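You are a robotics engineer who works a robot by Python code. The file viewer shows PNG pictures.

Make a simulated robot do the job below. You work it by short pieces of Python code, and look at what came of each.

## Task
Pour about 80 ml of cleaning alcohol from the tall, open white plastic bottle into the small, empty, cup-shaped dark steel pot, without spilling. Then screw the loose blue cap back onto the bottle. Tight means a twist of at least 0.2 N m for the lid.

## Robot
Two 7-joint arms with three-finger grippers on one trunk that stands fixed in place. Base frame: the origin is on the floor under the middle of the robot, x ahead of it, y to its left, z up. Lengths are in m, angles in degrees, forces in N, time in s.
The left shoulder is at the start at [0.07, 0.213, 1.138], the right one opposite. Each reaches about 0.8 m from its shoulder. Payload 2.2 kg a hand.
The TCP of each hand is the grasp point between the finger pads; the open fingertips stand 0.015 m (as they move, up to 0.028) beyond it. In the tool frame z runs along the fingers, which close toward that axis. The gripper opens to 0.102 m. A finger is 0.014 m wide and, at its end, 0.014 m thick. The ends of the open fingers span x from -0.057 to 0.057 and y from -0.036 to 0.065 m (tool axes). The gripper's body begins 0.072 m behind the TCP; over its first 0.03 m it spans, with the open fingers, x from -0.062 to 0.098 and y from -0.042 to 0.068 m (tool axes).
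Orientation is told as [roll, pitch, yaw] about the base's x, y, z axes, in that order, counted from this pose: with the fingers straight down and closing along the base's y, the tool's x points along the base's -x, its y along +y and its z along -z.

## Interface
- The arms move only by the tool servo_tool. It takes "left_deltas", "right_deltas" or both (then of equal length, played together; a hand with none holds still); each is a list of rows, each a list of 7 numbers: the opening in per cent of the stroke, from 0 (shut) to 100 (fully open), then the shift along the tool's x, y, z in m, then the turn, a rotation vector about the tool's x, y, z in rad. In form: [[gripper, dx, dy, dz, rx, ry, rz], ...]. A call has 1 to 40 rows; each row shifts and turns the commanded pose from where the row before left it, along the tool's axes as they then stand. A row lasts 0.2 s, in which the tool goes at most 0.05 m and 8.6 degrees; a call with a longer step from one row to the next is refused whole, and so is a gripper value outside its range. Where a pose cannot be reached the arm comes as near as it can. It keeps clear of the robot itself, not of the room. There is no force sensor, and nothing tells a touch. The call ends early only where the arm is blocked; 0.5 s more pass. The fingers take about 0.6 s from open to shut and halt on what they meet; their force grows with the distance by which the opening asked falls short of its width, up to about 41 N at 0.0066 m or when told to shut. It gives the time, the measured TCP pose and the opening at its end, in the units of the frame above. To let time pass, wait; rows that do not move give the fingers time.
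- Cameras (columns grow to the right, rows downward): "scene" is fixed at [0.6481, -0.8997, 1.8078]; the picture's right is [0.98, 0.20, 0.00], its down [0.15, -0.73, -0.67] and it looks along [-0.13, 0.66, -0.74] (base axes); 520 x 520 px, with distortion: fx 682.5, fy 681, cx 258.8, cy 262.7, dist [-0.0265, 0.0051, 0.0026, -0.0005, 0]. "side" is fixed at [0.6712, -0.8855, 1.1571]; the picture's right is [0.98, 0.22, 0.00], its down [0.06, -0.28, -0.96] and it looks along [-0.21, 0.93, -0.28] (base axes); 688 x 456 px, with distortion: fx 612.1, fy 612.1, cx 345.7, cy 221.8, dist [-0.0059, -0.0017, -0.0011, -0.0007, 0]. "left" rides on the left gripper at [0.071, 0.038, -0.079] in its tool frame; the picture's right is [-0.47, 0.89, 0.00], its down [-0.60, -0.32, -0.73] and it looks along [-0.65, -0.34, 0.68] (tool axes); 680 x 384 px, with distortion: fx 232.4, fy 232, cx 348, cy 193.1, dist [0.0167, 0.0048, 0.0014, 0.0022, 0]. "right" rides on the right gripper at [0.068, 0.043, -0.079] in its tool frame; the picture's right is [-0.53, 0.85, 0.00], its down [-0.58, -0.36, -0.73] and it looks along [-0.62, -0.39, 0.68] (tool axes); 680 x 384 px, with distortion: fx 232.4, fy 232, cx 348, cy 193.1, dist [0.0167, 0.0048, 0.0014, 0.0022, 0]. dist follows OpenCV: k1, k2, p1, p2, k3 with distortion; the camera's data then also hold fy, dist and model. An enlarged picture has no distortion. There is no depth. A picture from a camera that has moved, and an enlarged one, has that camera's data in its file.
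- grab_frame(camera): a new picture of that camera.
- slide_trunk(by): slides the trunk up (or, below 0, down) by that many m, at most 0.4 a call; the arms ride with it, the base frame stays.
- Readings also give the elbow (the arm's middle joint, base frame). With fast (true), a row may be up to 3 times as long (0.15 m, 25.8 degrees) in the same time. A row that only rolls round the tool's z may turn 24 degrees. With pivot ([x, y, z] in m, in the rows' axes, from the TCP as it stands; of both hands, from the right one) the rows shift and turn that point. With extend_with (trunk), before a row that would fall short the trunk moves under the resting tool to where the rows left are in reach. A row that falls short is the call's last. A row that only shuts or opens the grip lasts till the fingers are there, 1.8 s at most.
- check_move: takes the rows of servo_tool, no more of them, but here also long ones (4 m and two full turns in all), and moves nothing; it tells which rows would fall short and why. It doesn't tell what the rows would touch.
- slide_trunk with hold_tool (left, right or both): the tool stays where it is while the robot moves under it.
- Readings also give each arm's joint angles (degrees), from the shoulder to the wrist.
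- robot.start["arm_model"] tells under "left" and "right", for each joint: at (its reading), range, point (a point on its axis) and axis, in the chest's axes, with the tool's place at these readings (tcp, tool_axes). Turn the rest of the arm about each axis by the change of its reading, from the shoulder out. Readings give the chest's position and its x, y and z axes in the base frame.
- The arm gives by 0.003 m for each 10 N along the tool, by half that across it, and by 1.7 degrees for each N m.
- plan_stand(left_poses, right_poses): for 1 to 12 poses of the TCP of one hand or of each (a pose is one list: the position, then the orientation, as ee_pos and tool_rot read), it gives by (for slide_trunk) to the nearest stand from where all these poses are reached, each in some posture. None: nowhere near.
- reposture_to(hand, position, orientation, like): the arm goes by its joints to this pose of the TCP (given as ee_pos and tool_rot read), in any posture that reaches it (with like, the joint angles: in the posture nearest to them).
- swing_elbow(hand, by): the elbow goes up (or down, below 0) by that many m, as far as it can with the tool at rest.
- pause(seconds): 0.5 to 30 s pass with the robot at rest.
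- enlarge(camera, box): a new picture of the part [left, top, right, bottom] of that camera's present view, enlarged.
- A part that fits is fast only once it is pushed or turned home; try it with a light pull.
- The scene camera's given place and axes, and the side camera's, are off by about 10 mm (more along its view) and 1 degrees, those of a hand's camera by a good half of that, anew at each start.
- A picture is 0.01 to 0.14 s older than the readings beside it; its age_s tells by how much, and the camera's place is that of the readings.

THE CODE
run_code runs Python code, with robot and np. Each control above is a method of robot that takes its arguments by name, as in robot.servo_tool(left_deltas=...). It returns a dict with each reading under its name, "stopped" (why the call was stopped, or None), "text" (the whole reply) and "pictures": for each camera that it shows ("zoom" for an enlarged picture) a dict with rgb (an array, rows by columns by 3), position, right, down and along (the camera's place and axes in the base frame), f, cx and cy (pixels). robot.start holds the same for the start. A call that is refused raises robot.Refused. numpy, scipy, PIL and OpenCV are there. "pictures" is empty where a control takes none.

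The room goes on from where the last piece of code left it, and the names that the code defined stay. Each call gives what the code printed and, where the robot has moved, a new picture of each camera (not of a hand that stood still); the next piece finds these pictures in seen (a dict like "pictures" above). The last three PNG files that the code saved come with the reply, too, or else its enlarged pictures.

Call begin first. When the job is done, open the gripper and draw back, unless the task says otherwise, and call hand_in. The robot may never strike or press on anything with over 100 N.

Request:
begin()

```text
The code runs in /workdir/runs/start0.
clock: 0.0
left_ee_pos: [0.5189, 0.0699, 1.1519]
left_tool_rot: [0.0, 0.0, 0.0]
left_opening: 0.0997
left_joint angles: [109.0, 13.7, -75.0, 63.9, -80.9, 115.2, -125.3]
left_elbow: [0.3521, 0.2584, 1.2413]
right_ee_pos: [0.3386, -0.3346, 1.0617]
right_tool_rot: [0.0, 0.0, 0.1]
right_opening: 0.0998
right_joint angles: [-0.8, 117.0, 14.9, 123.2, 119.9, -86.1, 35.9]
right_elbow: [0.101, -0.4752, 1.2809]
trunk travel left (down, up): [-0.675, 0.265]
chest position: [-0.0008, -0.0006, 1.1369]
chest axes: [[1.0, -0.0002, 0.0], [0.0002, 1.0, 0.0], [0.0, 0.0, 1.0]]
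at 0 s; pictures: scene, right, left, side
```

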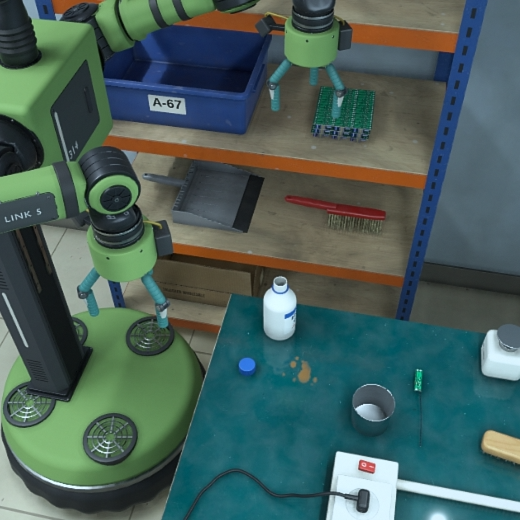

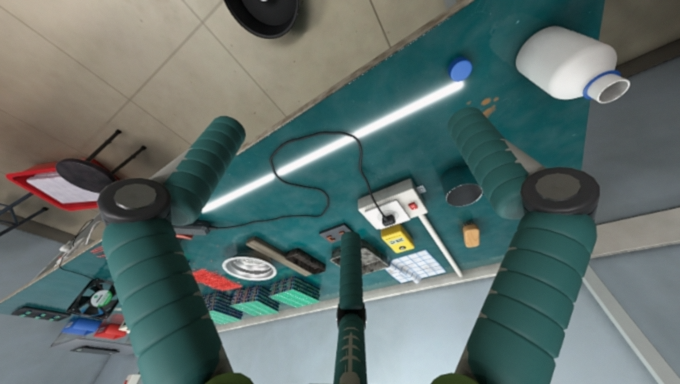

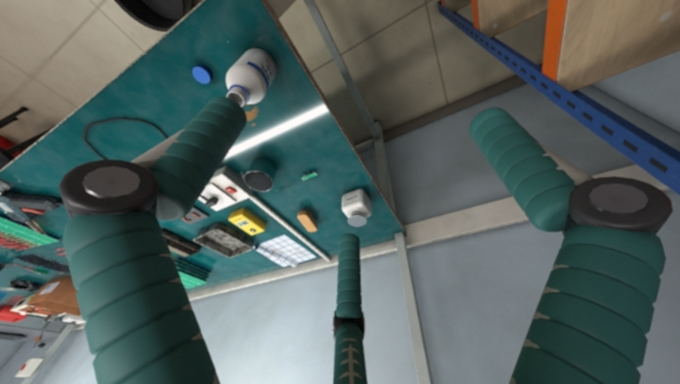

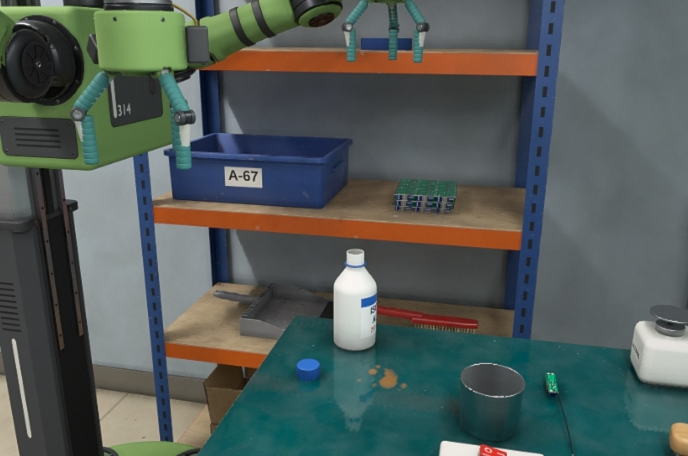

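```python
print(robot.start.keys())
for k,v in robot.start.items():
    if k not in('pictures',): print(k, v)
for k,v in robot.start['pictures'].items(): print(k,{a:b for a,b in v.items() if a!='rgb'})
r=robot.enlarge(camera='side',box=[280,230,400,400])
print(r.keys()); print({a:b for a,b in r['pictures']['zoom'].items() if a!='rgb'})
r=robot.enlarge(camera='side',box=[440,340,560,456])
r=robot.enlarge(camera='scene',box=[220,260,420,460])
```

```text
dict_keys(['stopped', 'text', 'clock', 'left_ee_pos', 'left_tool_rot', 'left_opening', 'left_joint angles', 'left_elbow', 'right_ee_pos', 'right_tool_rot', 'right_opening', 'right_joint angles', 'right_elbow', 'trunk travel left (down, up)', 'chest position', 'chest axes', 'pictures', 'arm_model'])
stopped None
text clock: 0.0
left_ee_pos: [0.5189, 0.0699, 1.1519]
left_tool_rot: [0.0, 0.0, 0.0]
left_opening: 0.0997
left_joint angles: [109.0, 13.7, -75.0, 63.9, -80.9, 115.2, -125.3]
left_elbow: [0.3521, 0.2584, 1.2413]
right_ee_pos: [0.3386, -0.3346, 1.0617]
right_tool_rot: [0.0, 0.0, 0.1]
right_opening: 0.0998
right_joint angles: [-0.8, 117.0, 14.9, 123.2, 119.9, -86.1, 35.9]
right_elbow: [0.101, -0.4752, 1.2809]
trunk travel left (down, up): [-0.675, 0.265]
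chest position: [-0.0008, -0.0006, 1.1369]
chest axes: [[1.0, -0.0002, 0.0], [0.0002, 1.0, 0.0], [0.0, 0.0, 1.0]]
clock 0.0
left_ee_pos [0.5189, 0.0699, 1.1519]
left_tool_rot [0.0, 0.0, 0.0]
left_opening 0.0997
left_joint angles [109.0, 13.7, -75.0, 63.9, -80.9, 115.2, -125.3]
left_elbow [0.3521, 0.2584, 1.2413]
right_ee_pos [0.3386, -0.3346, 1.0617]
right_tool_rot [0.0, 0.0, 0.1]
right_opening 0.0998
right_joint angles [-0.8, 117.0, 14.9, 123.2, 119.9, -86.1, 35.9]
right_elbow [0.101, -0.4752, 1.2809]
trunk travel left (down, up) [-0.675, 0.265]
chest position [-0.0008, -0.0006, 1.1369]
chest axes [[1.0, -0.0002, 0.0], [0.0002, 1.0, 0.0], [0.0, 0.0, 1.0]]
arm_model {'left': {'at': [108.98, 13.71, -75.03, 63.94, -80.85, 115.16, -125.27], 'range': [[-66.0, 170.0], [-23.0, 147.0], [-147.0, 147.0], [2.0, 144.0], [-164.0, 164.0], [-115.0, 115.0], [-172.0, 172.0]], 'point': [[0.07, 0.1462, 0.0], [0.07, 0.2133, 0.0], [0.1531, 0.2347, 0.0286], [0.3509, 0.2578, 0.1045], [0.4195, 0.2099, 0.1465], [0.5184, 0.07, 0.2269], [0.5184, 0.07, 0.1719]], 'axis': [[0.0, -1.0, 0.0], [-0.3253, 0.0, 0.9456], [-0.9187, -0.237, -0.316], [0.3721, -0.2509, -0.8936], [-0.5227, 0.739, -0.4251], [0.8164, 0.5775, -0.0001], [0.0001, 0.0, 1.0]], 'slides': [False, False, False, False, False, False, False], 'tcp': [0.5184, 0.07, 0.0134], 'tool_axes': [[-1.0, -0.0001, 0.0001], [-0.0001, 1.0, 0.0], [-0.0001, 0.0, -1.0]]}, 'right': {'at': [-0.82, 116.97, 14.93, 123.21, 119.93, -86.12, 35.94], 'range': [[-66.0, 170.0], [-23.0, 147.0], [-147.0, 147.0], [2.0, 144.0], [-164.0, 164.0], [-115.0, 115.0], [-172.0, 172.0]], 'point': [[0.07, -0.1462, 0.0], [0.07, -0.2133, 0.0], [0.0706, -0.2939, 0.041], [0.0998, -0.4787, 0.143], [0.1872, -0.4461, 0.1512], [0.34, -0.3352, 0.1384], [0.34, -0.3352, 0.0834]], 'axis': [[0.0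, -1.0, 0.0], [-0.9999, 0.0, 0.0143], [0.0065, -0.8912, 0.4535], [-0.2453, 0.4382, 0.8647], [0.8075, 0.5859, -0.0678], [0.5872, -0.8094, -0.0001], [-0.0002, 0.0, -1.0]], 'slides': [False, False, False, False, False, False, False], 'tcp': [0.34, -0.3352, -0.0751], 'tool_axes': [[-1.0, -0.0003, 0.0002], [-0.0003, 1.0, 0.0], [-0.0002, 0.0, -1.0]]}}
scene {'position': array([ 0.6481, -0.8997,  1.8078]), 'right': array([0.98  , 0.1991, 0.    ]), 'down': array([ 0.1474, -0.7256, -0.6722]), 'along': array([-0.1339,  0.6587, -0.7404]), 'f': 682.5, 'cx': 258.8, 'cy': 262.7, 'fy': 681.0, 'dist': array([-0.0265,  0.0051,  0.0026, -0.0005,  0.    ]), 'model': 'radial', 'age_s': 0.037}
right {'position': array([ 0.2727, -0.2913,  1.1419]), 'right': array([5.349e-01, 8.450e-01, 7.000e-04]), 'down': array([ 0.5769, -0.3659,  0.7303]), 'along': array([ 0.6173, -0.3902, -0.6831]), 'f': 232.4, 'cx': 348.0, 'cy': 193.1, 'fy': 232.0, 'dist': array([0.0167, 0.0048, 0.0014, 0.0022, 0.    ]), 'model': 'radial', 'age_s': 0.018}
left {'position': array([0.4469, 0.1082, 1.2275]), 'right': array([ 4.658e-01,  8.849e-01, -3.000e-04]), 'down': array([ 0.6039, -0.3178,  0.731 ]), 'along': array([ 0.6467, -0.3406, -0.6825]), 'f': 232.4, 'cx': 348.0, 'cy': 193.1, 'fy': 232.0, 'dist': array([0.0167, 0.0048, 0.0014, 0.0022, 0.    ]), 'model': 'radial', 'age_s': 0.023}
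side {'position': array([ 0.6712, -0.8855,  1.1571]), 'right': array([0.9751, 0.2216, 0.    ]), 'down': array([ 0.0631, -0.2777, -0.9586]), 'along': array([-0.2125,  0.9348, -0.2848]), 'f': 612.1, 'cx': 345.7, 'cy': 221.8, 'fy': 612.1, 'dist': array([-0.0059, -0.0017, -0.0011, -0.0007,  0.    ]), 'model': 'radial', 'age_s': 0.042}
dict_keys(['stopped', 'text', '2.66 times; it has an f, cx and cy of its own', 'pictures'])
{'position': array([ 0.6712, -0.8855,  1.1571]), 'right': array([0.9751, 0.2216, 0.    ]), 'down': array([ 0.0631, -0.2777, -0.9586]), 'along': array([-0.2125,  0.9348, -0.2848]), 'f': 1626.2, 'cx': 358.9, 'cy': -21.9, 'age_s': 0.042}
at 0 s; pictures: 002_zoom.png, 003_zoom.png, 004_zoom.png
```

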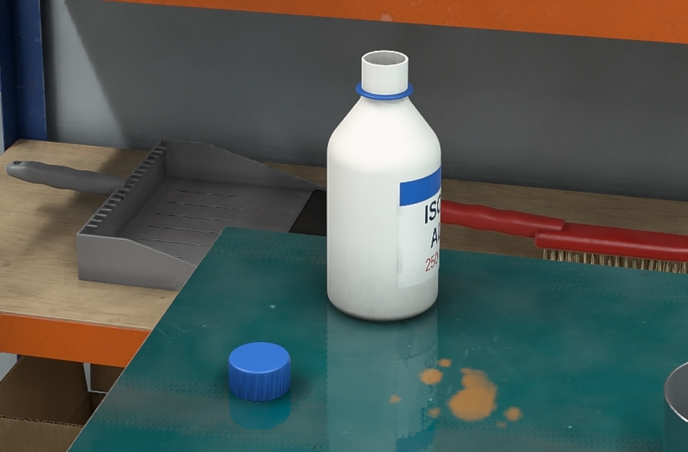

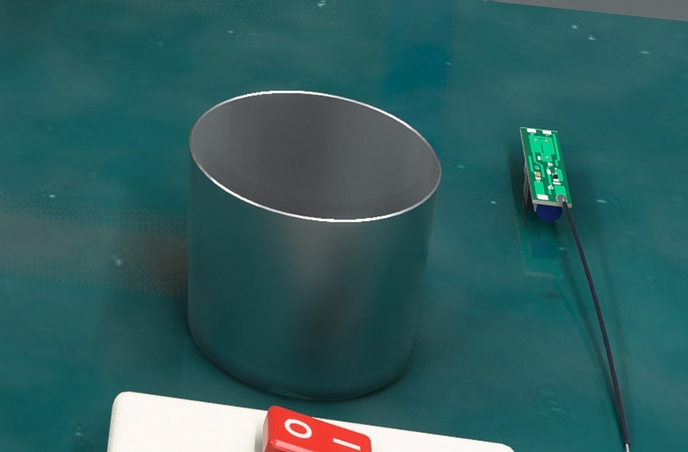

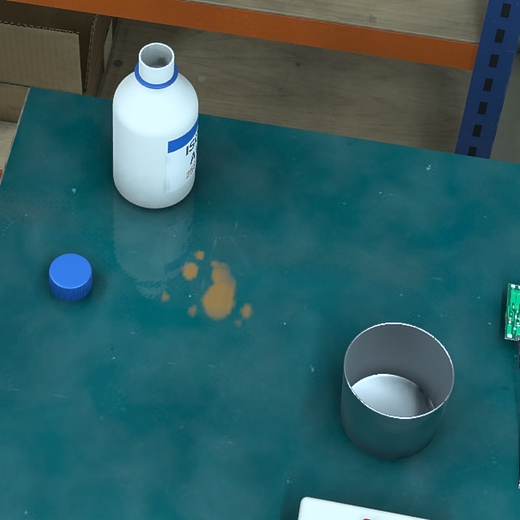

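```python
import cv2, numpy as np
from PIL import Image, ImageDraw
from scipy.spatial.transform import Rotation as Rot
from scipy.optimize import least_squares
np.set_printoptions(precision=4,suppress=True,linewidth=150)
def K_of(p):
    return np.array([[p['f'],0,p['cx']],[0,p.get('fy',p['f']),p['cy']],[0,0,1.]])
def D_of(p):
    return np.array(p.get('dist',np.zeros(5)),float)
def Rc_of(p):
    R=np.stack([p['right'],p['down'],p['along']],1)
    u,s,vt=np.linalg.svd(R); return u@vt
def ray(p,uv):
    n=cv2.undistortPoints(np.array([[uv]],float),K_of(p),D_of(p))[0,0]
    d=Rc_of(p)@np.array([n[0],n[1],1.]); return np.array(p['position']),d/np.linalg.norm(d)
def proj(p,X):
    X=np.atleast_2d(np.array(X,float)); c=(X-p['position'])@Rc_of(p)
    uv,_=cv2.projectPoints(c,np.zeros(3),np.zeros(3),K_of(p),D_of(p)); return uv[:,0]
def tri(*obs):
    A=np.zeros((3,3));b=np.zeros(3);rs=[]
    for p,uv in obs:
        o,d=ray(p,uv);M=np.eye(3)-np.outer(d,d);A+=M;b+=M@o;rs.append((o,M))
    X=np.linalg.solve(A,b); return X,[round(float(np.linalg.norm(M@(X-o))),4) for o,M in rs]
def onz(p,uv,z):
    o,d=ray(p,uv); return o+d*(z-o[2])/d[2]
R0=np.diag([-1.,1,-1])
def Rt(rpy): return Rot.from_euler('xyz',rpy,degrees=True).as_matrix()@R0
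def rpy_of(R): return Rot.from_matrix(R@R0.T).as_euler('xyz',degrees=True)
S=robot.start['pictures']
print('mouth',tri((S['scene'],(280,281.5)),(S['side'],(355.5,252)),(S['right'],(613,90))))
print('cap top',tri((S['scene'],(247,364)),(S['side'],(308,364.5)),(S['right'],(461,70)),(S['left'],(202,75))))
print('pot rim',tri((S['scene'],(373.5,402.5)),(S['side'],(492.5,380)),(S['right'],(465,195)),(S['left'],(258,181))))
print('corner',tri((S['scene'],(231.5,293.5)),(S['side'],(296,315.5))))
import os; print(os.getcwd(), os.listdir('.'))
import time
```

```text
mouth (array([ 0.5188, -0.1135,  0.8823]), [0.0081, 0.0093, 0.0028])
cap top (array([ 0.4759, -0.2173,  0.7601]), [0.0114, 0.0057, 0.001, 0.0066])
pot rim (array([ 0.7059, -0.2803,  0.8073]), [0.012, 0.0097, 0.0049, 0.0051])
corner (array([ 0.4116, -0.0536,  0.7483]), [0.0084, 0.0084])
/workdir/runs/start0 ['now.json', '.link', '.new', '.mark', '.shown', 'printed.txt', 'pics']
at 0 s; pictures: none, as the robot has not moved
```

```python
import pickle
from scipy.spatial.transform import Slerp
CMD={h:dict(p=np.array(robot.start[h+'_ee_pos'],float),R=Rt([0,0,0]),g=100.) for h in('left','right')}
LOG=[]
def mkrows(p0,R0_,poses,gs):
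    rows=[];p,R=p0,R0_
    for (p1,R1),g in zip(poses,gs):
        rows.append([float(g)]+list(map(float,R.T@(p1-p)))+list(map(float,Rot.from_matrix(R.T@R1).as_rotvec())))
        p,R=p1,R1
    return rows
def interp(p0,Ra,p1,Rb,step=0.025,astep=6,n=None,ease=True):
    rv=Rot.from_matrix(Ra.T@Rb).as_rotvec();ang=np.degrees(np.linalg.norm(rv))
    k=1.5 if ease else 1
    if n is None: n=max(1,int(np.ceil(k*max(np.linalg.norm(p1-p0)/step,ang/astep))))
    out=[]
    for i in range(1,n+1):
        s=i/n
        if ease: s=s*s*(3-2*s)
        out.append((p0+(p1-p0)*s,Ra@Rot.from_rotvec(rv*s).as_matrix()))
    return out
def report(r,h):
    p=np.array(r[h+'_ee_pos']);R=Rt(r[h+'_tool_rot'])
    e=np.degrees(Rot.from_matrix(R@CMD[h]['R'].T).as_rotvec())
    print(h,'t',r['clock'],'pos',p,'rpy',r[h+'_tool_rot'],'err mm',np.round((p-CMD[h]['p'])*1000,1),'deg',np.round(e,2),'open',r[h+'_opening'],'q',r[h+'_joint angles'],'elb',r[h+'_elbow'],'chest z',r['chest position'][2],'STOP' if r['stopped'] else '',r['stopped'] or '')
def play(h,poses,gs=None,quiet=False,**kw):
    global last
    c=CMD[h]
    if gs is None: gs=[c['g']]*len(poses)
    elif np.isscalar(gs): gs=[gs]*len(poses)
    for i in range(0,len(poses),40):
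        ps=poses[i:i+40];g=gs[i:i+40]
        r=robot.servo_tool(**{h+'_deltas':mkrows(c['p'],c['R'],ps,g)},**kw)
        c['p'],c['R'],c['g']=ps[-1][0].copy(),ps[-1][1].copy(),g[-1]
        last=r;LOG.append((h,c['p'].copy(),c['R'].copy(),{k:v for k,v in r.items() if k!='pictures'}))
        if r['stopped']:
            report(r,h);print(r['text']);raise RuntimeError('stopped')
    if not quiet: report(r,h)
    return r
def move(h,p=None,R=None,g=None,quiet=False,**kw):
    c=CMD[h]
    p=c['p'] if p is None else np.array(p,float);R=c['R'] if R is None else R
    return play(h,interp(c['p'],c['R'],p,R,**kw),g,quiet=quiet)
def check(h,wps,step=0.04,astep=8):
    c=CMD[h];p,R=c['p'],c['R'];poses=[]
    for p1,R1 in wps:
        poses+=interp(p,R,np.array(p1,float),R1,step=step,astep=astep,ease=False);p,R=poses[-1]
    if len(poses)>40: poses=[(np.array(a,float),b) for a,b in wps]
    r=robot.check_move(**{h+'_deltas':mkrows(c['p'],c['R'],poses,[c['g']]*len(poses))})
    print(len(poses),r['text']);return r
def RZ(a): return Rot.from_euler('z',a,degrees=True).as_matrix()
def RY(a): return Rot.from_euler('y',a,degrees=True).as_matrix()
def RX(a): return Rot.from_euler('x',a,degrees=True).as_matrix()
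print('shelf',tri((S['scene'],(421,186)),(S['side'],(521,249))))
print('shelf',tri((S['scene'],(456,51)),(S['side'],(537,75))))
print('table edge',onz(S['scene'],(231.5,293.5),.745),onz(S['scene'],(519,336),.745),onz(S['scene'],(163,519),.745))
print('table edge',onz(S['side'],(296,315.5),.745),onz(S['side'],(630,349),.745),onz(S['side'],(200,455),.745))
check('right',[([0.42,-0.25,1.0],RY(10)@Rt([0,0,32]))])
```

```text
shelf (array([0.7705, 0.3636, 0.7427]), [0.0106, 0.0106])
shelf (array([0.7759, 0.372 , 1.0937]), [0.0137, 0.0137])
table edge [ 0.4187 -0.0476  0.745 ] [ 0.9844 -0.0408  0.745 ] [ 0.417  -0.5174  0.745 ]
table edge [ 0.402  -0.0508  0.745 ] [ 0.888  -0.0524  0.745 ] [ 0.4048 -0.3942  0.745 ]
5 every row is in reach
at 0 s; pictures: scene, side
```

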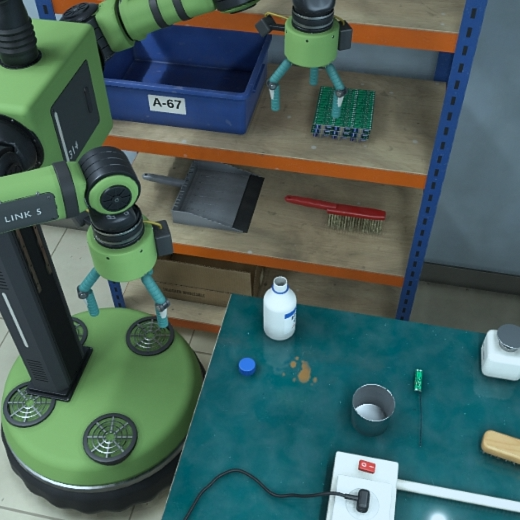

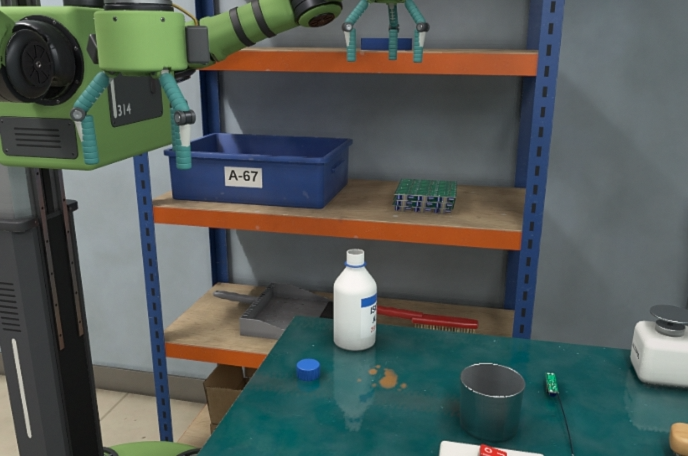

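```python
VIEWS=[]
def snap(h,tag=''):
    r=robot.grab_frame(camera=h)
    p=r['pictures'][h]
    VIEWS.append(dict(h=h,pic=p,p=CMD[h]['p'].copy(),R=CMD[h]['R'].copy(),read={k:v for k,v in last.items() if k!='pictures'},tag=tag))
    return p
r=move('right',[0.42,-0.25,0.98],RY(10)@Rt([0,0,32]))
print(r.keys(), r['pictures'].keys())
p=snap('right')
print({a:b for a,b in p.items() if a!='rgb'})
c=CMD['right'];print(c['R'].T@(p['position']-c['p']), c['R'].T@Rc_of(p))
```

```text
right t 2.4 pos [ 0.4228 -0.2491  0.9796] rpy [5.4, 8.6, 32.6] err mm [ 2.8  0.9 -0.4] deg [-0.02  0.14  0.2 ] open 0.0998 q [-44.4, 137.1, 37.4, 106.1, 124.8, -74.4, 7.6] elb [0.2499, -0.4097, 1.2878] chest z 1.1371  
dict_keys(['stopped', 'text', 'clock', 'left_ee_pos', 'left_tool_rot', 'left_opening', 'left_joint angles', 'left_elbow', 'right_ee_pos', 'right_tool_rot', 'right_opening', 'right_joint angles', 'right_elbow', "right joints allow a turn about the tool's z of", 'trunk travel left (down, up)', 'chest position', 'chest axes', 'pictures']) dict_keys([])
{'position': array([ 0.3562, -0.2491,  1.071 ]), 'right': array([ 0.0021,  1.    , -0.0037]), 'down': array([0.8007, 0.0005, 0.5991]), 'along': array([ 0.5991, -0.0043, -0.8007]), 'f': 232.4, 'cx': 348.0, 'cy': 193.1, 'fy': 232.0, 'dist': array([0.0167, 0.0048, 0.0014, 0.0022, 0.    ]), 'model': 'radial', 'age_s': 0.035}
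[ 0.0662  0.0424 -0.0785] [[-0.5322 -0.5808 -0.616 ]
 [ 0.8466 -0.3623 -0.3899]
 [ 0.0033 -0.729   0.6845]]
at 2 s; pictures: scene, right, side
```

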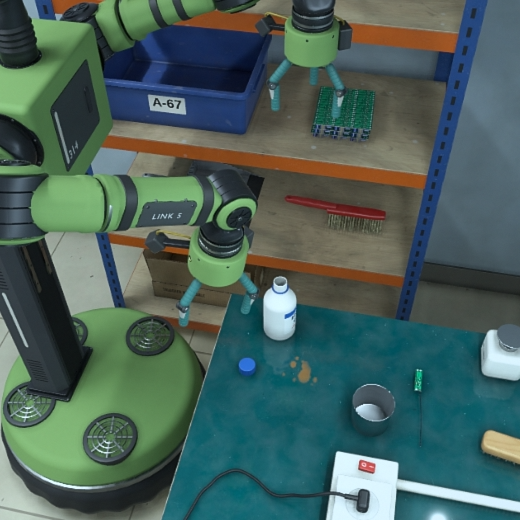

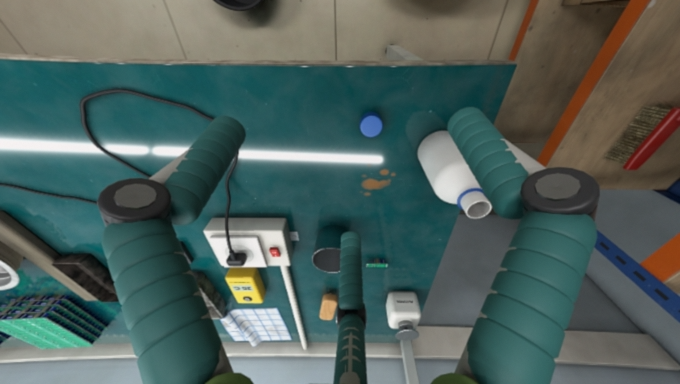

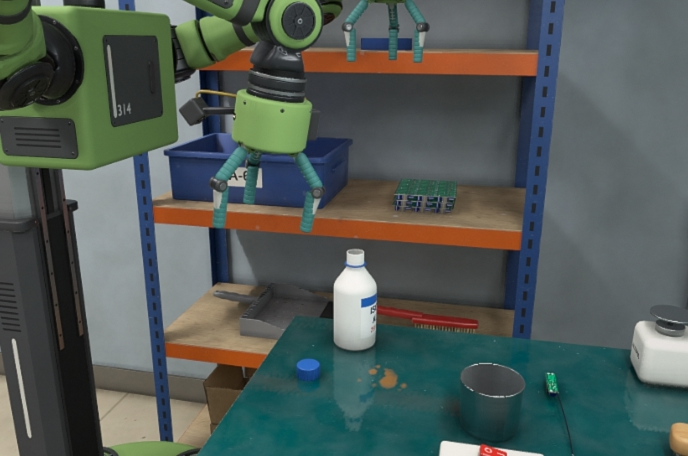

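```python
def zoom(cam,X,half,base=None):
    base=base or robot.grab_frame(camera=cam)['pictures'][cam]
    H,W=base['rgb'].shape[:2]
    u,v=proj(base,X)[0]
    hw=half*W/H
    l=int(round(np.clip(u-hw,0,W-2*hw)));t=int(round(np.clip(v-half,0,H-2*half)))
    return robot.enlarge(camera=cam,box=[l,t,int(l+2*hw),int(t+2*half)])['pictures']['zoom']
TG=dict(cap=[0.476,-0.217,0.76],stain=[0.575,-0.205,0.745],mouth=[0.519,-0.1135,0.882],pot=[0.706,-0.28,0.807])
def zooms(h,names=TG,half=32):
    v=VIEWS[-1];v.setdefault('z',{})
    for n in names:
        base=v['pic'];c=(np.array(TG[n])-base['position'])@Rc_of(base)
        u,w=proj(base,TG[n])[0]
        if c[2]>0 and 5<u<675 and 5<w<379:
            v['z'][n]=zoom(h,TG[n],half*(1.5 if n in('pot','stain') else 1),base)
    return v['z']
def sheet(ims,fn,cols=2):
    ims=[i['rgb'] if isinstance(i,dict) else i for i in ims]
    H=max(i.shape[0] for i in ims);W=max(i.shape[1] for i in ims);rows=(len(ims)+cols-1)//cols
    o=np.zeros((rows*H,cols*W,3),np.uint8)
    for k,i in enumerate(ims): o[k//cols*H:k//cols*H+i.shape[0],k%cols*W:k%cols*W+i.shape[1]]=i
    Image.fromarray(o).save(fn)
z=zooms('right');sheet(z.values(),'a.png')
for k,v in z.items(): print(k,v['f'],v['cx'],v['cy'],v['position'],v['rgb'].shape)
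print(last['text'])
check('right',[([0.56,-0.115,0.97],RY(15)@Rt([0,0,32]))])
check('right',[([0.56,-0.22,0.92],RY(15)@Rt([0,0,32]))])
check('right',[([0.52,-0.30,0.92],RZ(70)@RY(10)@Rt([0,0,32]))])
check('right',[([0.54,-0.15,0.96],RZ(-70)@RY(10)@Rt([0,0,32]))])
```

```text
cap 1395.8 194.0 583.5 [ 0.3562 -0.2491  1.071 ] (385, 680, 3)
stain 930.6 233.5 241.1 [ 0.3562 -0.2491  1.071 ] (385, 680, 3)
mouth 1401.1 -424.4 97.3 [ 0.3562 -0.2491  1.071 ] (385, 680, 3)
pot 931.3 404.5 -74.6 [ 0.3562 -0.2491  1.071 ] (385, 680, 3)
clock: 2.4
left_ee_pos: [0.5188, 0.0703, 1.152]
left_tool_rot: [0.0, 0.0, 0.0]
left_opening: 0.0997
left_joint angles: [109.0, 13.7, -75.0, 64.0, -80.9, 115.1, -125.3]
left_elbow: [0.3521, 0.2584, 1.2413]
right_ee_pos: [0.4228, -0.2491, 0.9796]
right_tool_rot: [5.4, 8.6, 32.6]
right_opening: 0.0998
right_joint angles: [-44.4, 137.1, 37.4, 106.1, 124.8, -74.4, 7.6]
right_elbow: [0.2499, -0.4097, 1.2878]
right joints allow a turn about the tool's z of: [170.0, -190.0]
trunk travel left (down, up): [-0.675, 0.265]
chest position: [-0.0009, -0.0003, 1.1371]
chest axes: [[1.0, 0.0, 0.0001], [0.0, 1.0, -0.0003], [-0.0001, 0.0003, 1.0]]
5 right hand would fall short: row 3, 4, 5 (row 3: joint 1, 2 at its end (1 is at the shoulder); short by 0.022 m and 1.0 degrees; another posture of the arm reaches the last pose; with extend_with the robot looks for a place from which the rows are in reach)
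4 right hand would fall short: row 3, 4 (row 3: joint 1, 2 at its end (1 is at the shoulder); short by 0.02 m and 1.0 degrees; another posture of the arm reaches the last pose; with extend_with the robot looks for a place from which the rows are in reach)
9 every row is in reach
9 right hand would fall short: row 8, 9 (row 8: joint 1, 2 at its end (1 is at the shoulder); short by 0.006 m and 2.0 degrees; another posture of the arm reaches the last pose; with extend_with the robot looks for a place from which the rows are in reach)
at 2 s; pictures: scene, side, a.png
```

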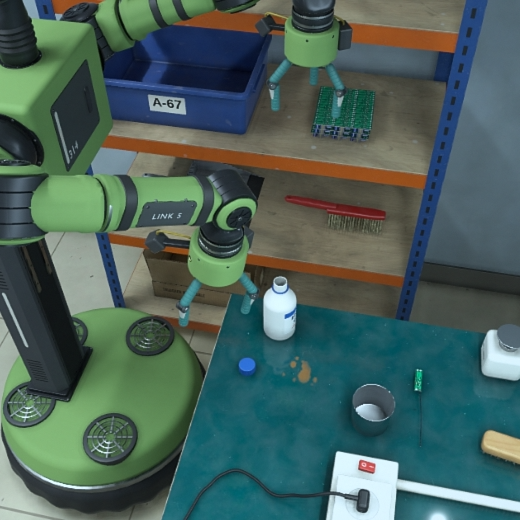

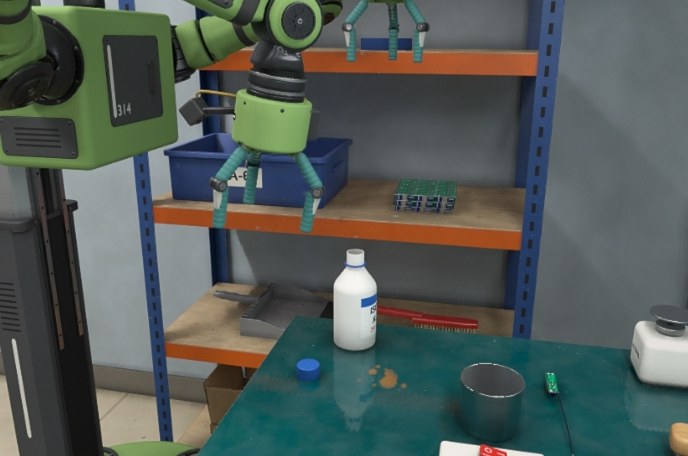

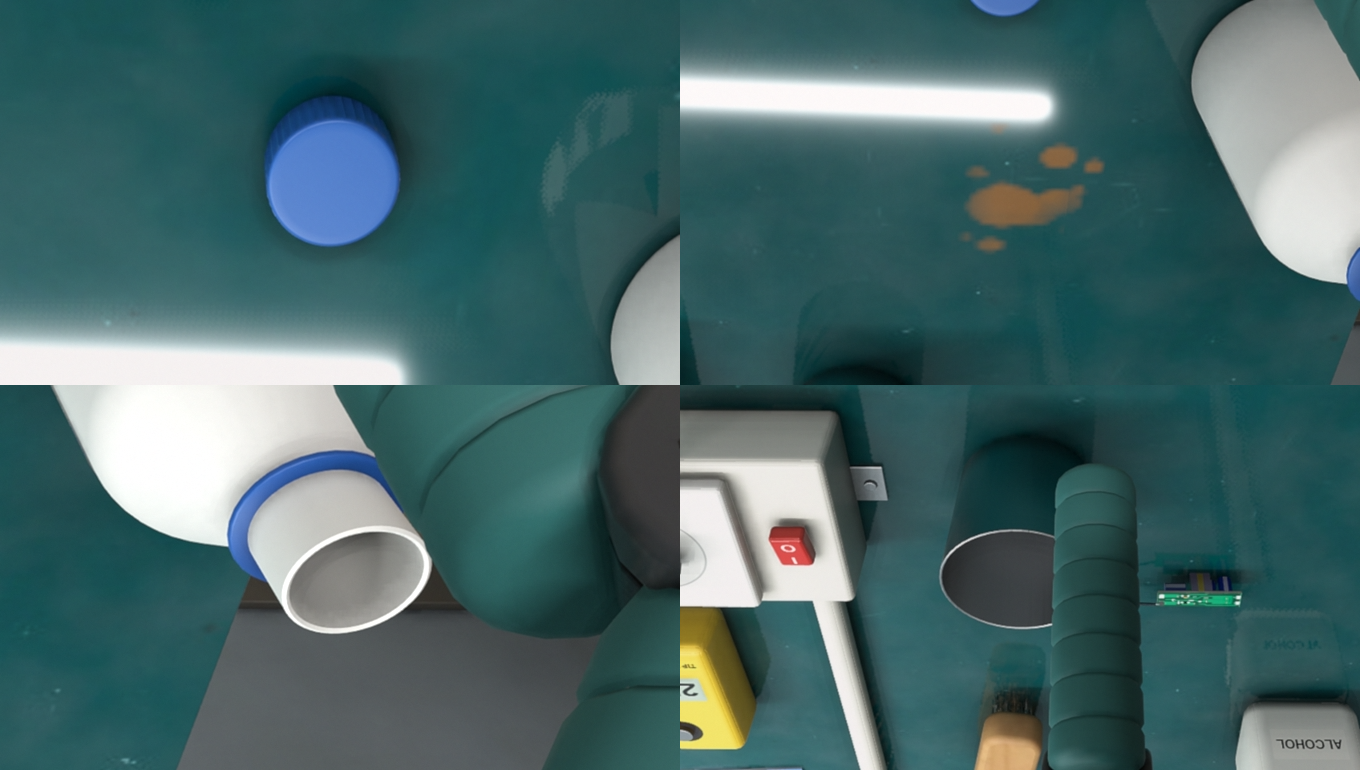

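```python
AM=robot.start['arm_model']
def fk(h,q,cz=1.137,full=False):
    m=AM[h];R=np.eye(3);t=np.zeros(3);pts=[]
    for i in range(7):
        a=np.array(m['axis'][i]);a=a/np.linalg.norm(a);p=np.array(m['point'][i])
        pts.append(R@p+t+[0,0,cz])
        Ri=Rot.from_rotvec(a*np.radians(q[i]-m['at'][i])).as_matrix()
        t=R@(p-Ri@p)+t;R=R@Ri
    P=R@np.array(m['tcp'])+t+[0,0,cz];RR=R@np.array(m['tool_axes']).T
    return (P,RR,np.array(pts)) if full else (P,RR)
P,RR,pts=fk('right',last['right_joint angles'],full=True);print(P,rpy_of(RR),pts[3])
def ik(h,p,R,q0,cz=1.137,w=1e-4,qref=None):
    rg=np.array(AM[h]['range']);qref=np.array(q0 if qref is None else qref,float)
    def f(q):
        P,RR=fk(h,q,cz);return np.r_[(P-p)*10,Rot.from_matrix(RR@R.T).as_rotvec(),w*np.radians(q-qref)*10]
    s=least_squares(f,np.clip(q0,rg[:,0]+.1,rg[:,1]-.1),bounds=(rg[:,0],rg[:,1]),max_nfev=60)
    return s.x,np.linalg.norm(s.fun[:6])
def margin(h,q):
    rg=np.array(AM[h]['range']);return np.minimum(q-rg[:,0],rg[:,1]-q)
def ikall(h,p,R,cz=1.137,n=25,seed=0):
    rs=np.random.RandomState(seed);rg=np.array(AM[h]['range']);out=[]
    for k in range(n):
        q,e=ik(h,np.array(p),R,rs.uniform(rg[:,0],rg[:,1]),cz)
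        if e<3e-3: out.append(q)
    out.sort(key=lambda q:-margin(h,q).min());return out
def side(az,tilt=0):
    z=np.array([np.cos(np.radians(az))*np.cos(np.radians(tilt)),np.sin(np.radians(az))*np.cos(np.radians(tilt)),-np.sin(np.radians(tilt))])
    y=np.cross(z,[0,0,1.]);y/=np.linalg.norm(y);x=np.cross(y,z);return np.stack([x,y,z],1)
t0=time.time()
for name,p,R,cz in [('view',[0.56,-0.115,0.97],RY(15)@Rt([0,0,32]),1.137),('side',[0.519,-0.1135,0.80],side(20,8),1.137),('side',[0.519,-0.1135,0.80],side(20,8),1.0),('side0',[0.519,-0.1135,0.80],side(0,8),1.05)]:
    print(name,cz)
    for q in ikall('right',p,R,cz,n=14)[:6]: print(np.round(q),round(margin('right',q).min()),fk('right',q,cz,True)[2][3])
print(time.time()-t0)
```

```text
[ 0.4226 -0.2501  0.9795] [ 5.2468  8.5566 32.6433] [ 0.2492 -0.4058  1.2874]
view 1.137
[ 112.    4. -142.   47.  -32.   88.  172.] 0 [ 0.3589 -0.2146  1.2281]
side 1.137
[  -4.   24.  -28.  105.  -34.  -14. -126.] 39 [ 0.0776 -0.3228  0.8546]
[  51.   45. -105.  105.  -54.  -57.  -60.] 39 [ 0.2453 -0.4071  0.9838]
[ 45.  46. -98. 105. -55. -53. -63.] 39 [ 0.2308 -0.4097  0.9717]
[  4.  33. -41. 105. -53. -23. -98.] 39 [ 0.109  -0.3631  0.8766]
[   2.   32.  -39.  105.  -51.  -21. -101.] 39 [ 0.1029 -0.3567  0.8722]
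[  8.  37. -48. 105. -56. -28. -90.] 39 [ 0.1263 -0.3784  0.8893]
side 1.0
[  13.   41.  -39.  129.  -15.  -42. -126.] 15 [ 0.1458 -0.3965  0.7709]
[  77.   52. -115.  129.  -31.  -62.  -71.] 15 [ 0.2668 -0.4363  0.9425]
[  17.   44.  -44.  129.  -18.  -43. -119.] 15 [ 0.1574 -0.4091  0.786 ]
[  22.   47.  -50.  129.  -21.  -45. -113.] 15 [ 0.1689 -0.4194  0.8013]
[  21.   47.  -50.  129.  -21.  -45. -113.] 15 [ 0.1681 -0.4188  0.8002]
[  24.   49.  -53.  129.  -22.  -46. -109.] 15 [ 0.1753 -0.4243  0.8099]
side0 1.05
[  -7.    2.  -22.  120.  -38.  -37. -147.] 24 [ 0.0587 -0.2112  0.7473]
[  -7.    3.  -23.  120.  -38.  -38. -145.] 24 [ 0.0612 -0.2175  0.7472]
[ 37.  39. -79. 120. -38. -77. -91.] 24 [ 0.2272 -0.3806  0.8523]
[  -1.   14.  -32.  120.  -43.  -47. -130.] 24 [ 0.0891 -0.2707  0.7532]
[   4.   20.  -38.  120.  -44.  -53. -122.] 24 [ 0.1116 -0.3019  0.7633]
[   8.   25.  -44.  120.  -44.  -57. -116.] 24 [ 0.129  -0.3214  0.7732]
17.92785668373108
at 2 s; pictures: none, as the robot has not moved
```

```python
def go(h,p,R,g=None,**kw):
    r=check(h,[(p,R)])
    if 'every row is in reach' not in r['text']: raise RuntimeError('reach')
    return move(h,p,R,g,**kw)
go('right',[0.52,-0.28,0.92],RZ(70)@RY(10)@Rt([0,0,32]))
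snap('right');z=zooms('right');sheet([VIEWS[-1]['pic']]+list(z.values()),'a.png')
go('right',[0.50,-0.20,0.96],RZ(-60)@RY(5)@Rt([0,0,32]))
snap('right');z=zooms('right');sheet([VIEWS[-1]['pic']]+list(z.values()),'b.png')
```

```text
9 every row is in reach
right t 6.5 pos [ 0.5219 -0.281   0.9203] rpy [5.5, 8.2, 102.5] err mm [ 1.9 -1.   0.3] deg [0.23 0.21 0.08] open 0.0998 q [-63.3, 144.2, 44.9, 85.1, 110.4, -73.8, -65.3] elb [0.3083, -0.3719, 1.2344] chest z 1.1371  
17 every row is in reach
right t 13.5 pos [ 0.5019 -0.1993  0.9606] rpy [2.6, 4.3, -28.0] err mm [1.9 0.7 0.6] deg [-0.02  0.08 -0.09] open 0.0998 q [-55.7, 145.3, 44.6, 92.6, 124.3, -66.6, 66.8] elb [0.2969, -0.3707, 1.2697] chest z 1.1373
at 14 s; pictures: scene, right, side, a.png, b.png
```

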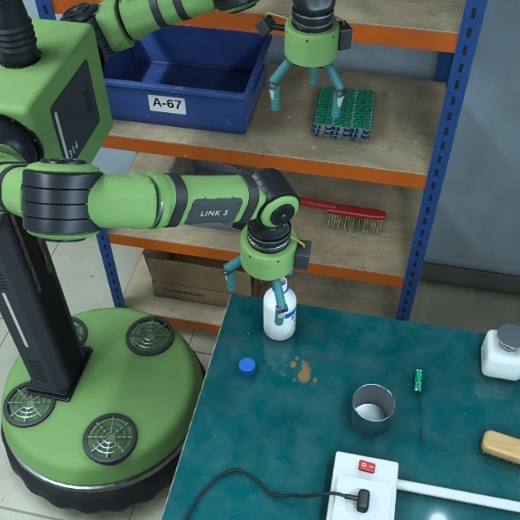

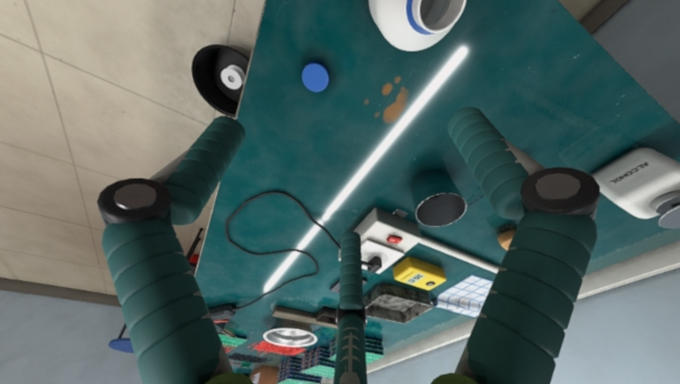

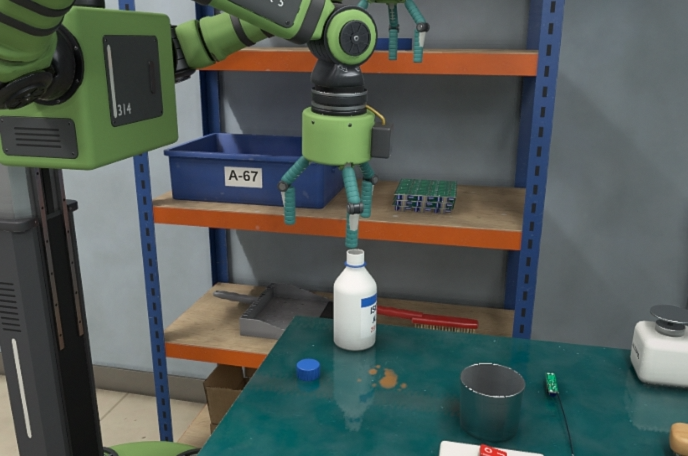

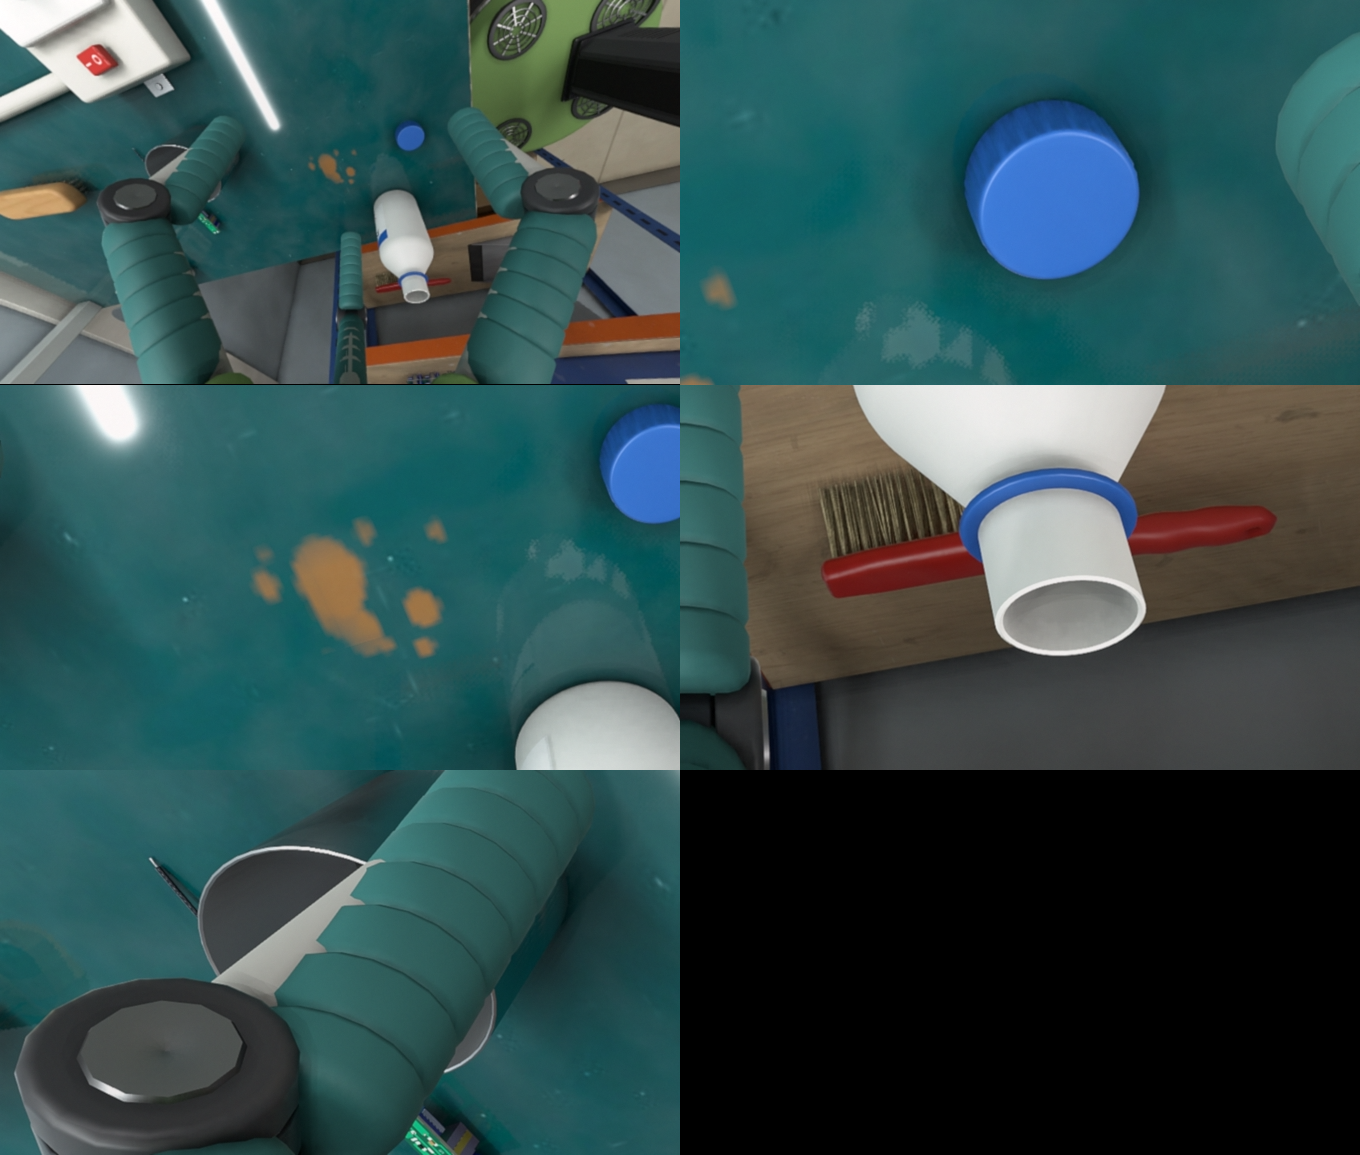

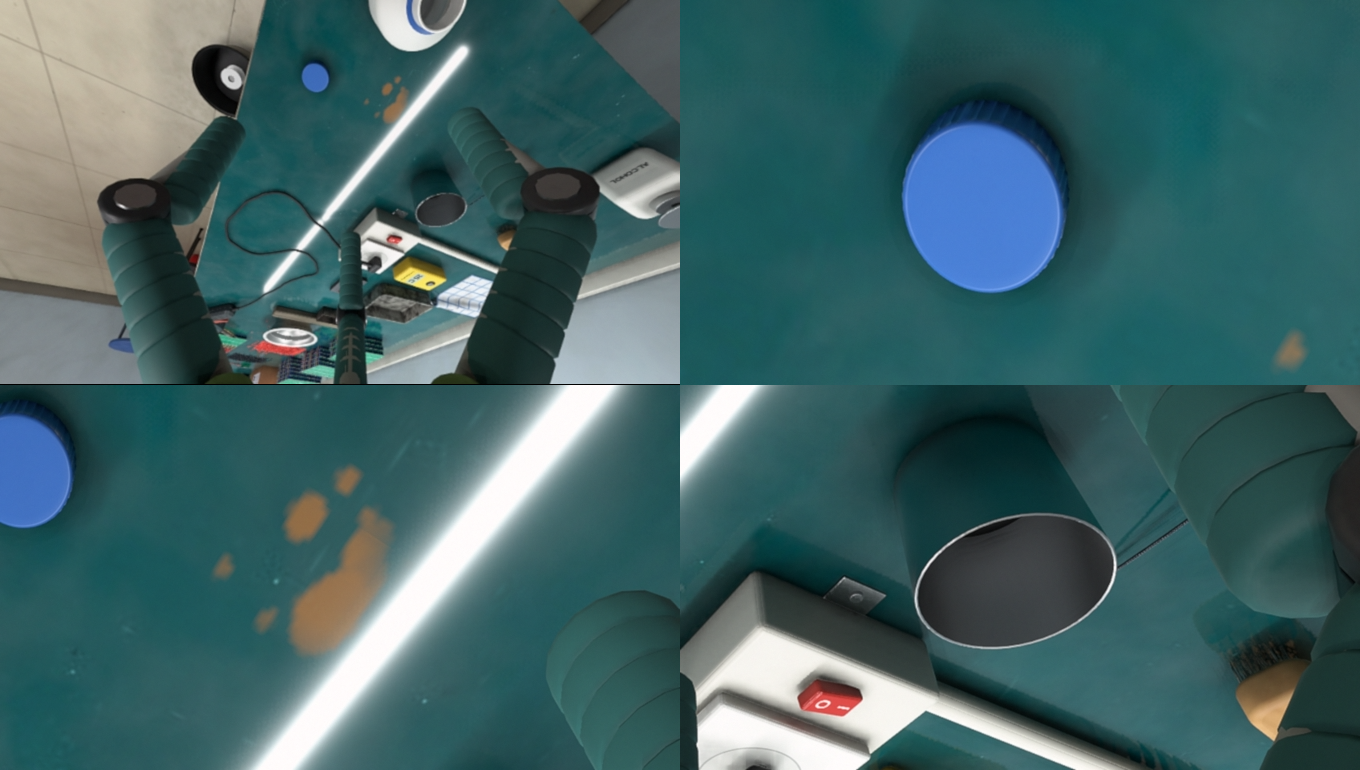

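```python
go('right',[0.52,-0.28,0.95],RZ(45)@RY(0)@Rt([0,0,32]))
go('right',[0.60,-0.24,0.93],RZ(150)@RY(10)@Rt([0,0,32]))
snap('right');z=zooms('right');sheet([VIEWS[-1]['pic']]+list(z.values()),'a.png')
go('right',[0.60,-0.27,0.88],RZ(60)@RY(-15)@Rt([0,0,32]))
snap('right');z=zooms('right');sheet([VIEWS[-1]['pic']]+list(z.values()),'b.png')
```

```text
14 every row is in reach
right t 19.2 pos [ 0.521  -0.2792  0.9499] rpy [0.1, 0.0, 77.2] err mm [ 1.   0.8 -0.1] deg [0.02 0.1  0.2 ] open 0.0998 q [-61.1, 135.8, 50.6, 88.1, 111.9, -73.4, -43.6] elb [0.2829, -0.4063, 1.2297] chest z 1.1366  
14 right hand would fall short: row 11, 12, 13 (row 11: joint 1, 2 at its end (1 is at the shoulder); short by 0.008 m and 8.0 degrees; another posture of the arm reaches the last pose; with extend_with the robot looks for a place from which the rows are in reach)
Traceback (most recent call last):
  File "code8", line 3, in <module>
    go('right',[0.60,-0.24,0.93],RZ(150)@RY(10)@Rt([0,0,32]))
    ~~^^^^^^^^^^^^^^^^^^^^^^^^^^^^^^^^^^^^^^^^^^^^^^^^^^^^^^^
  File "code7", line 4, in go
    if 'every row is in reach' not in r['text']: raise RuntimeError('reach')
                                                 ^^^^^^^^^^^^^^^^^^^^^^^^^^^
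RuntimeError: reach
at 19 s; pictures: scene, right, side
```

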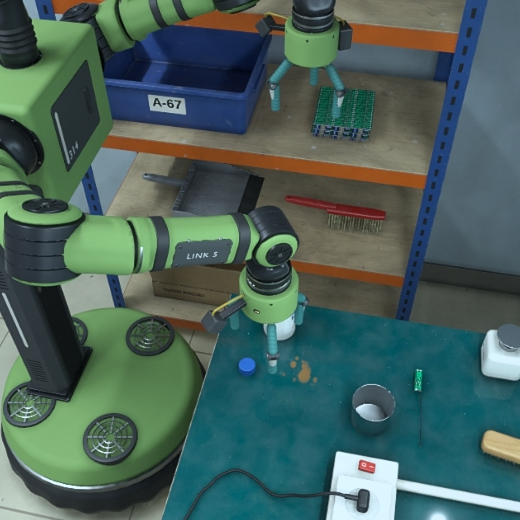

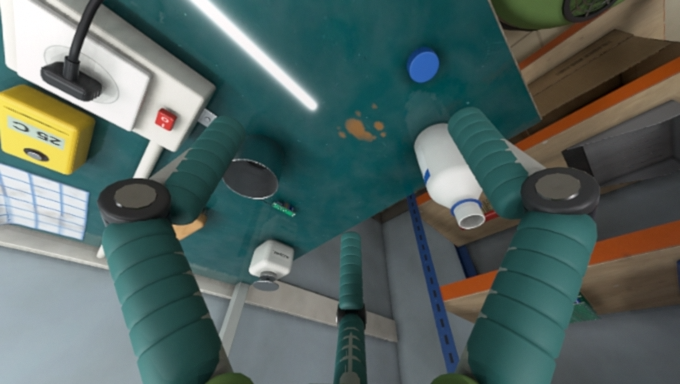

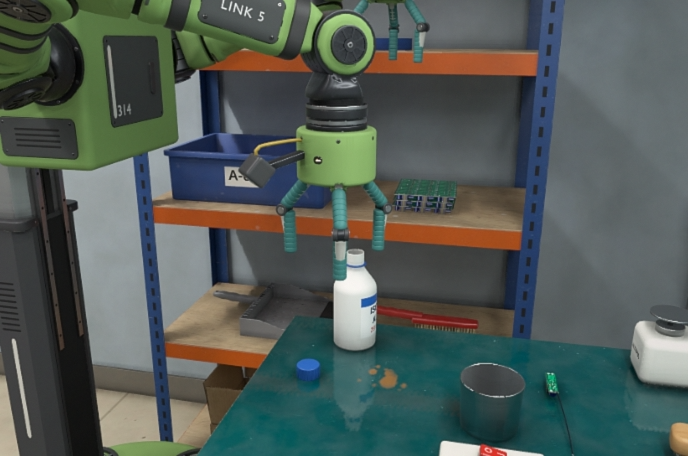

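```python
snap('right');z=zooms('right');sheet([VIEWS[-1]['pic']]+list(z.values()),'a.png')
def fixedzooms(h,half=90):
    v=VIEWS[-1];v['fz']={}
    for cam in('side','scene'):
        v['fz'][cam]=zoom(cam,CMD[h]['p']-CMD[h]['R'][:,2]*0.03,half if cam=='side' else 75)
    return v['fz']
fz=fixedzooms('right');sheet(fz.values(),'c.png')
go('right',[0.55,-0.24,0.94],RZ(150)@RY(15)@Rt([0,0,32]))
snap('right');z=zooms('right');sheet([VIEWS[-1]['pic']]+list(z.values()),'b.png')
```

```text
14 every row is in reach
right t 24.9 pos [ 0.5506 -0.2399  0.9407] rpy [8.0, 12.7, -177.1] err mm [0.6 0.1 0.7] deg [ 0.08 -0.02  0.02] open 0.0998 q [-64.1, 140.7, 54.1, 95.5, 93.3, -67.6, -129.8] elb [0.2999, -0.3879, 1.2265] chest z 1.1371
at 25 s; pictures: scene, right, side, a.png, c.png, b.png
```

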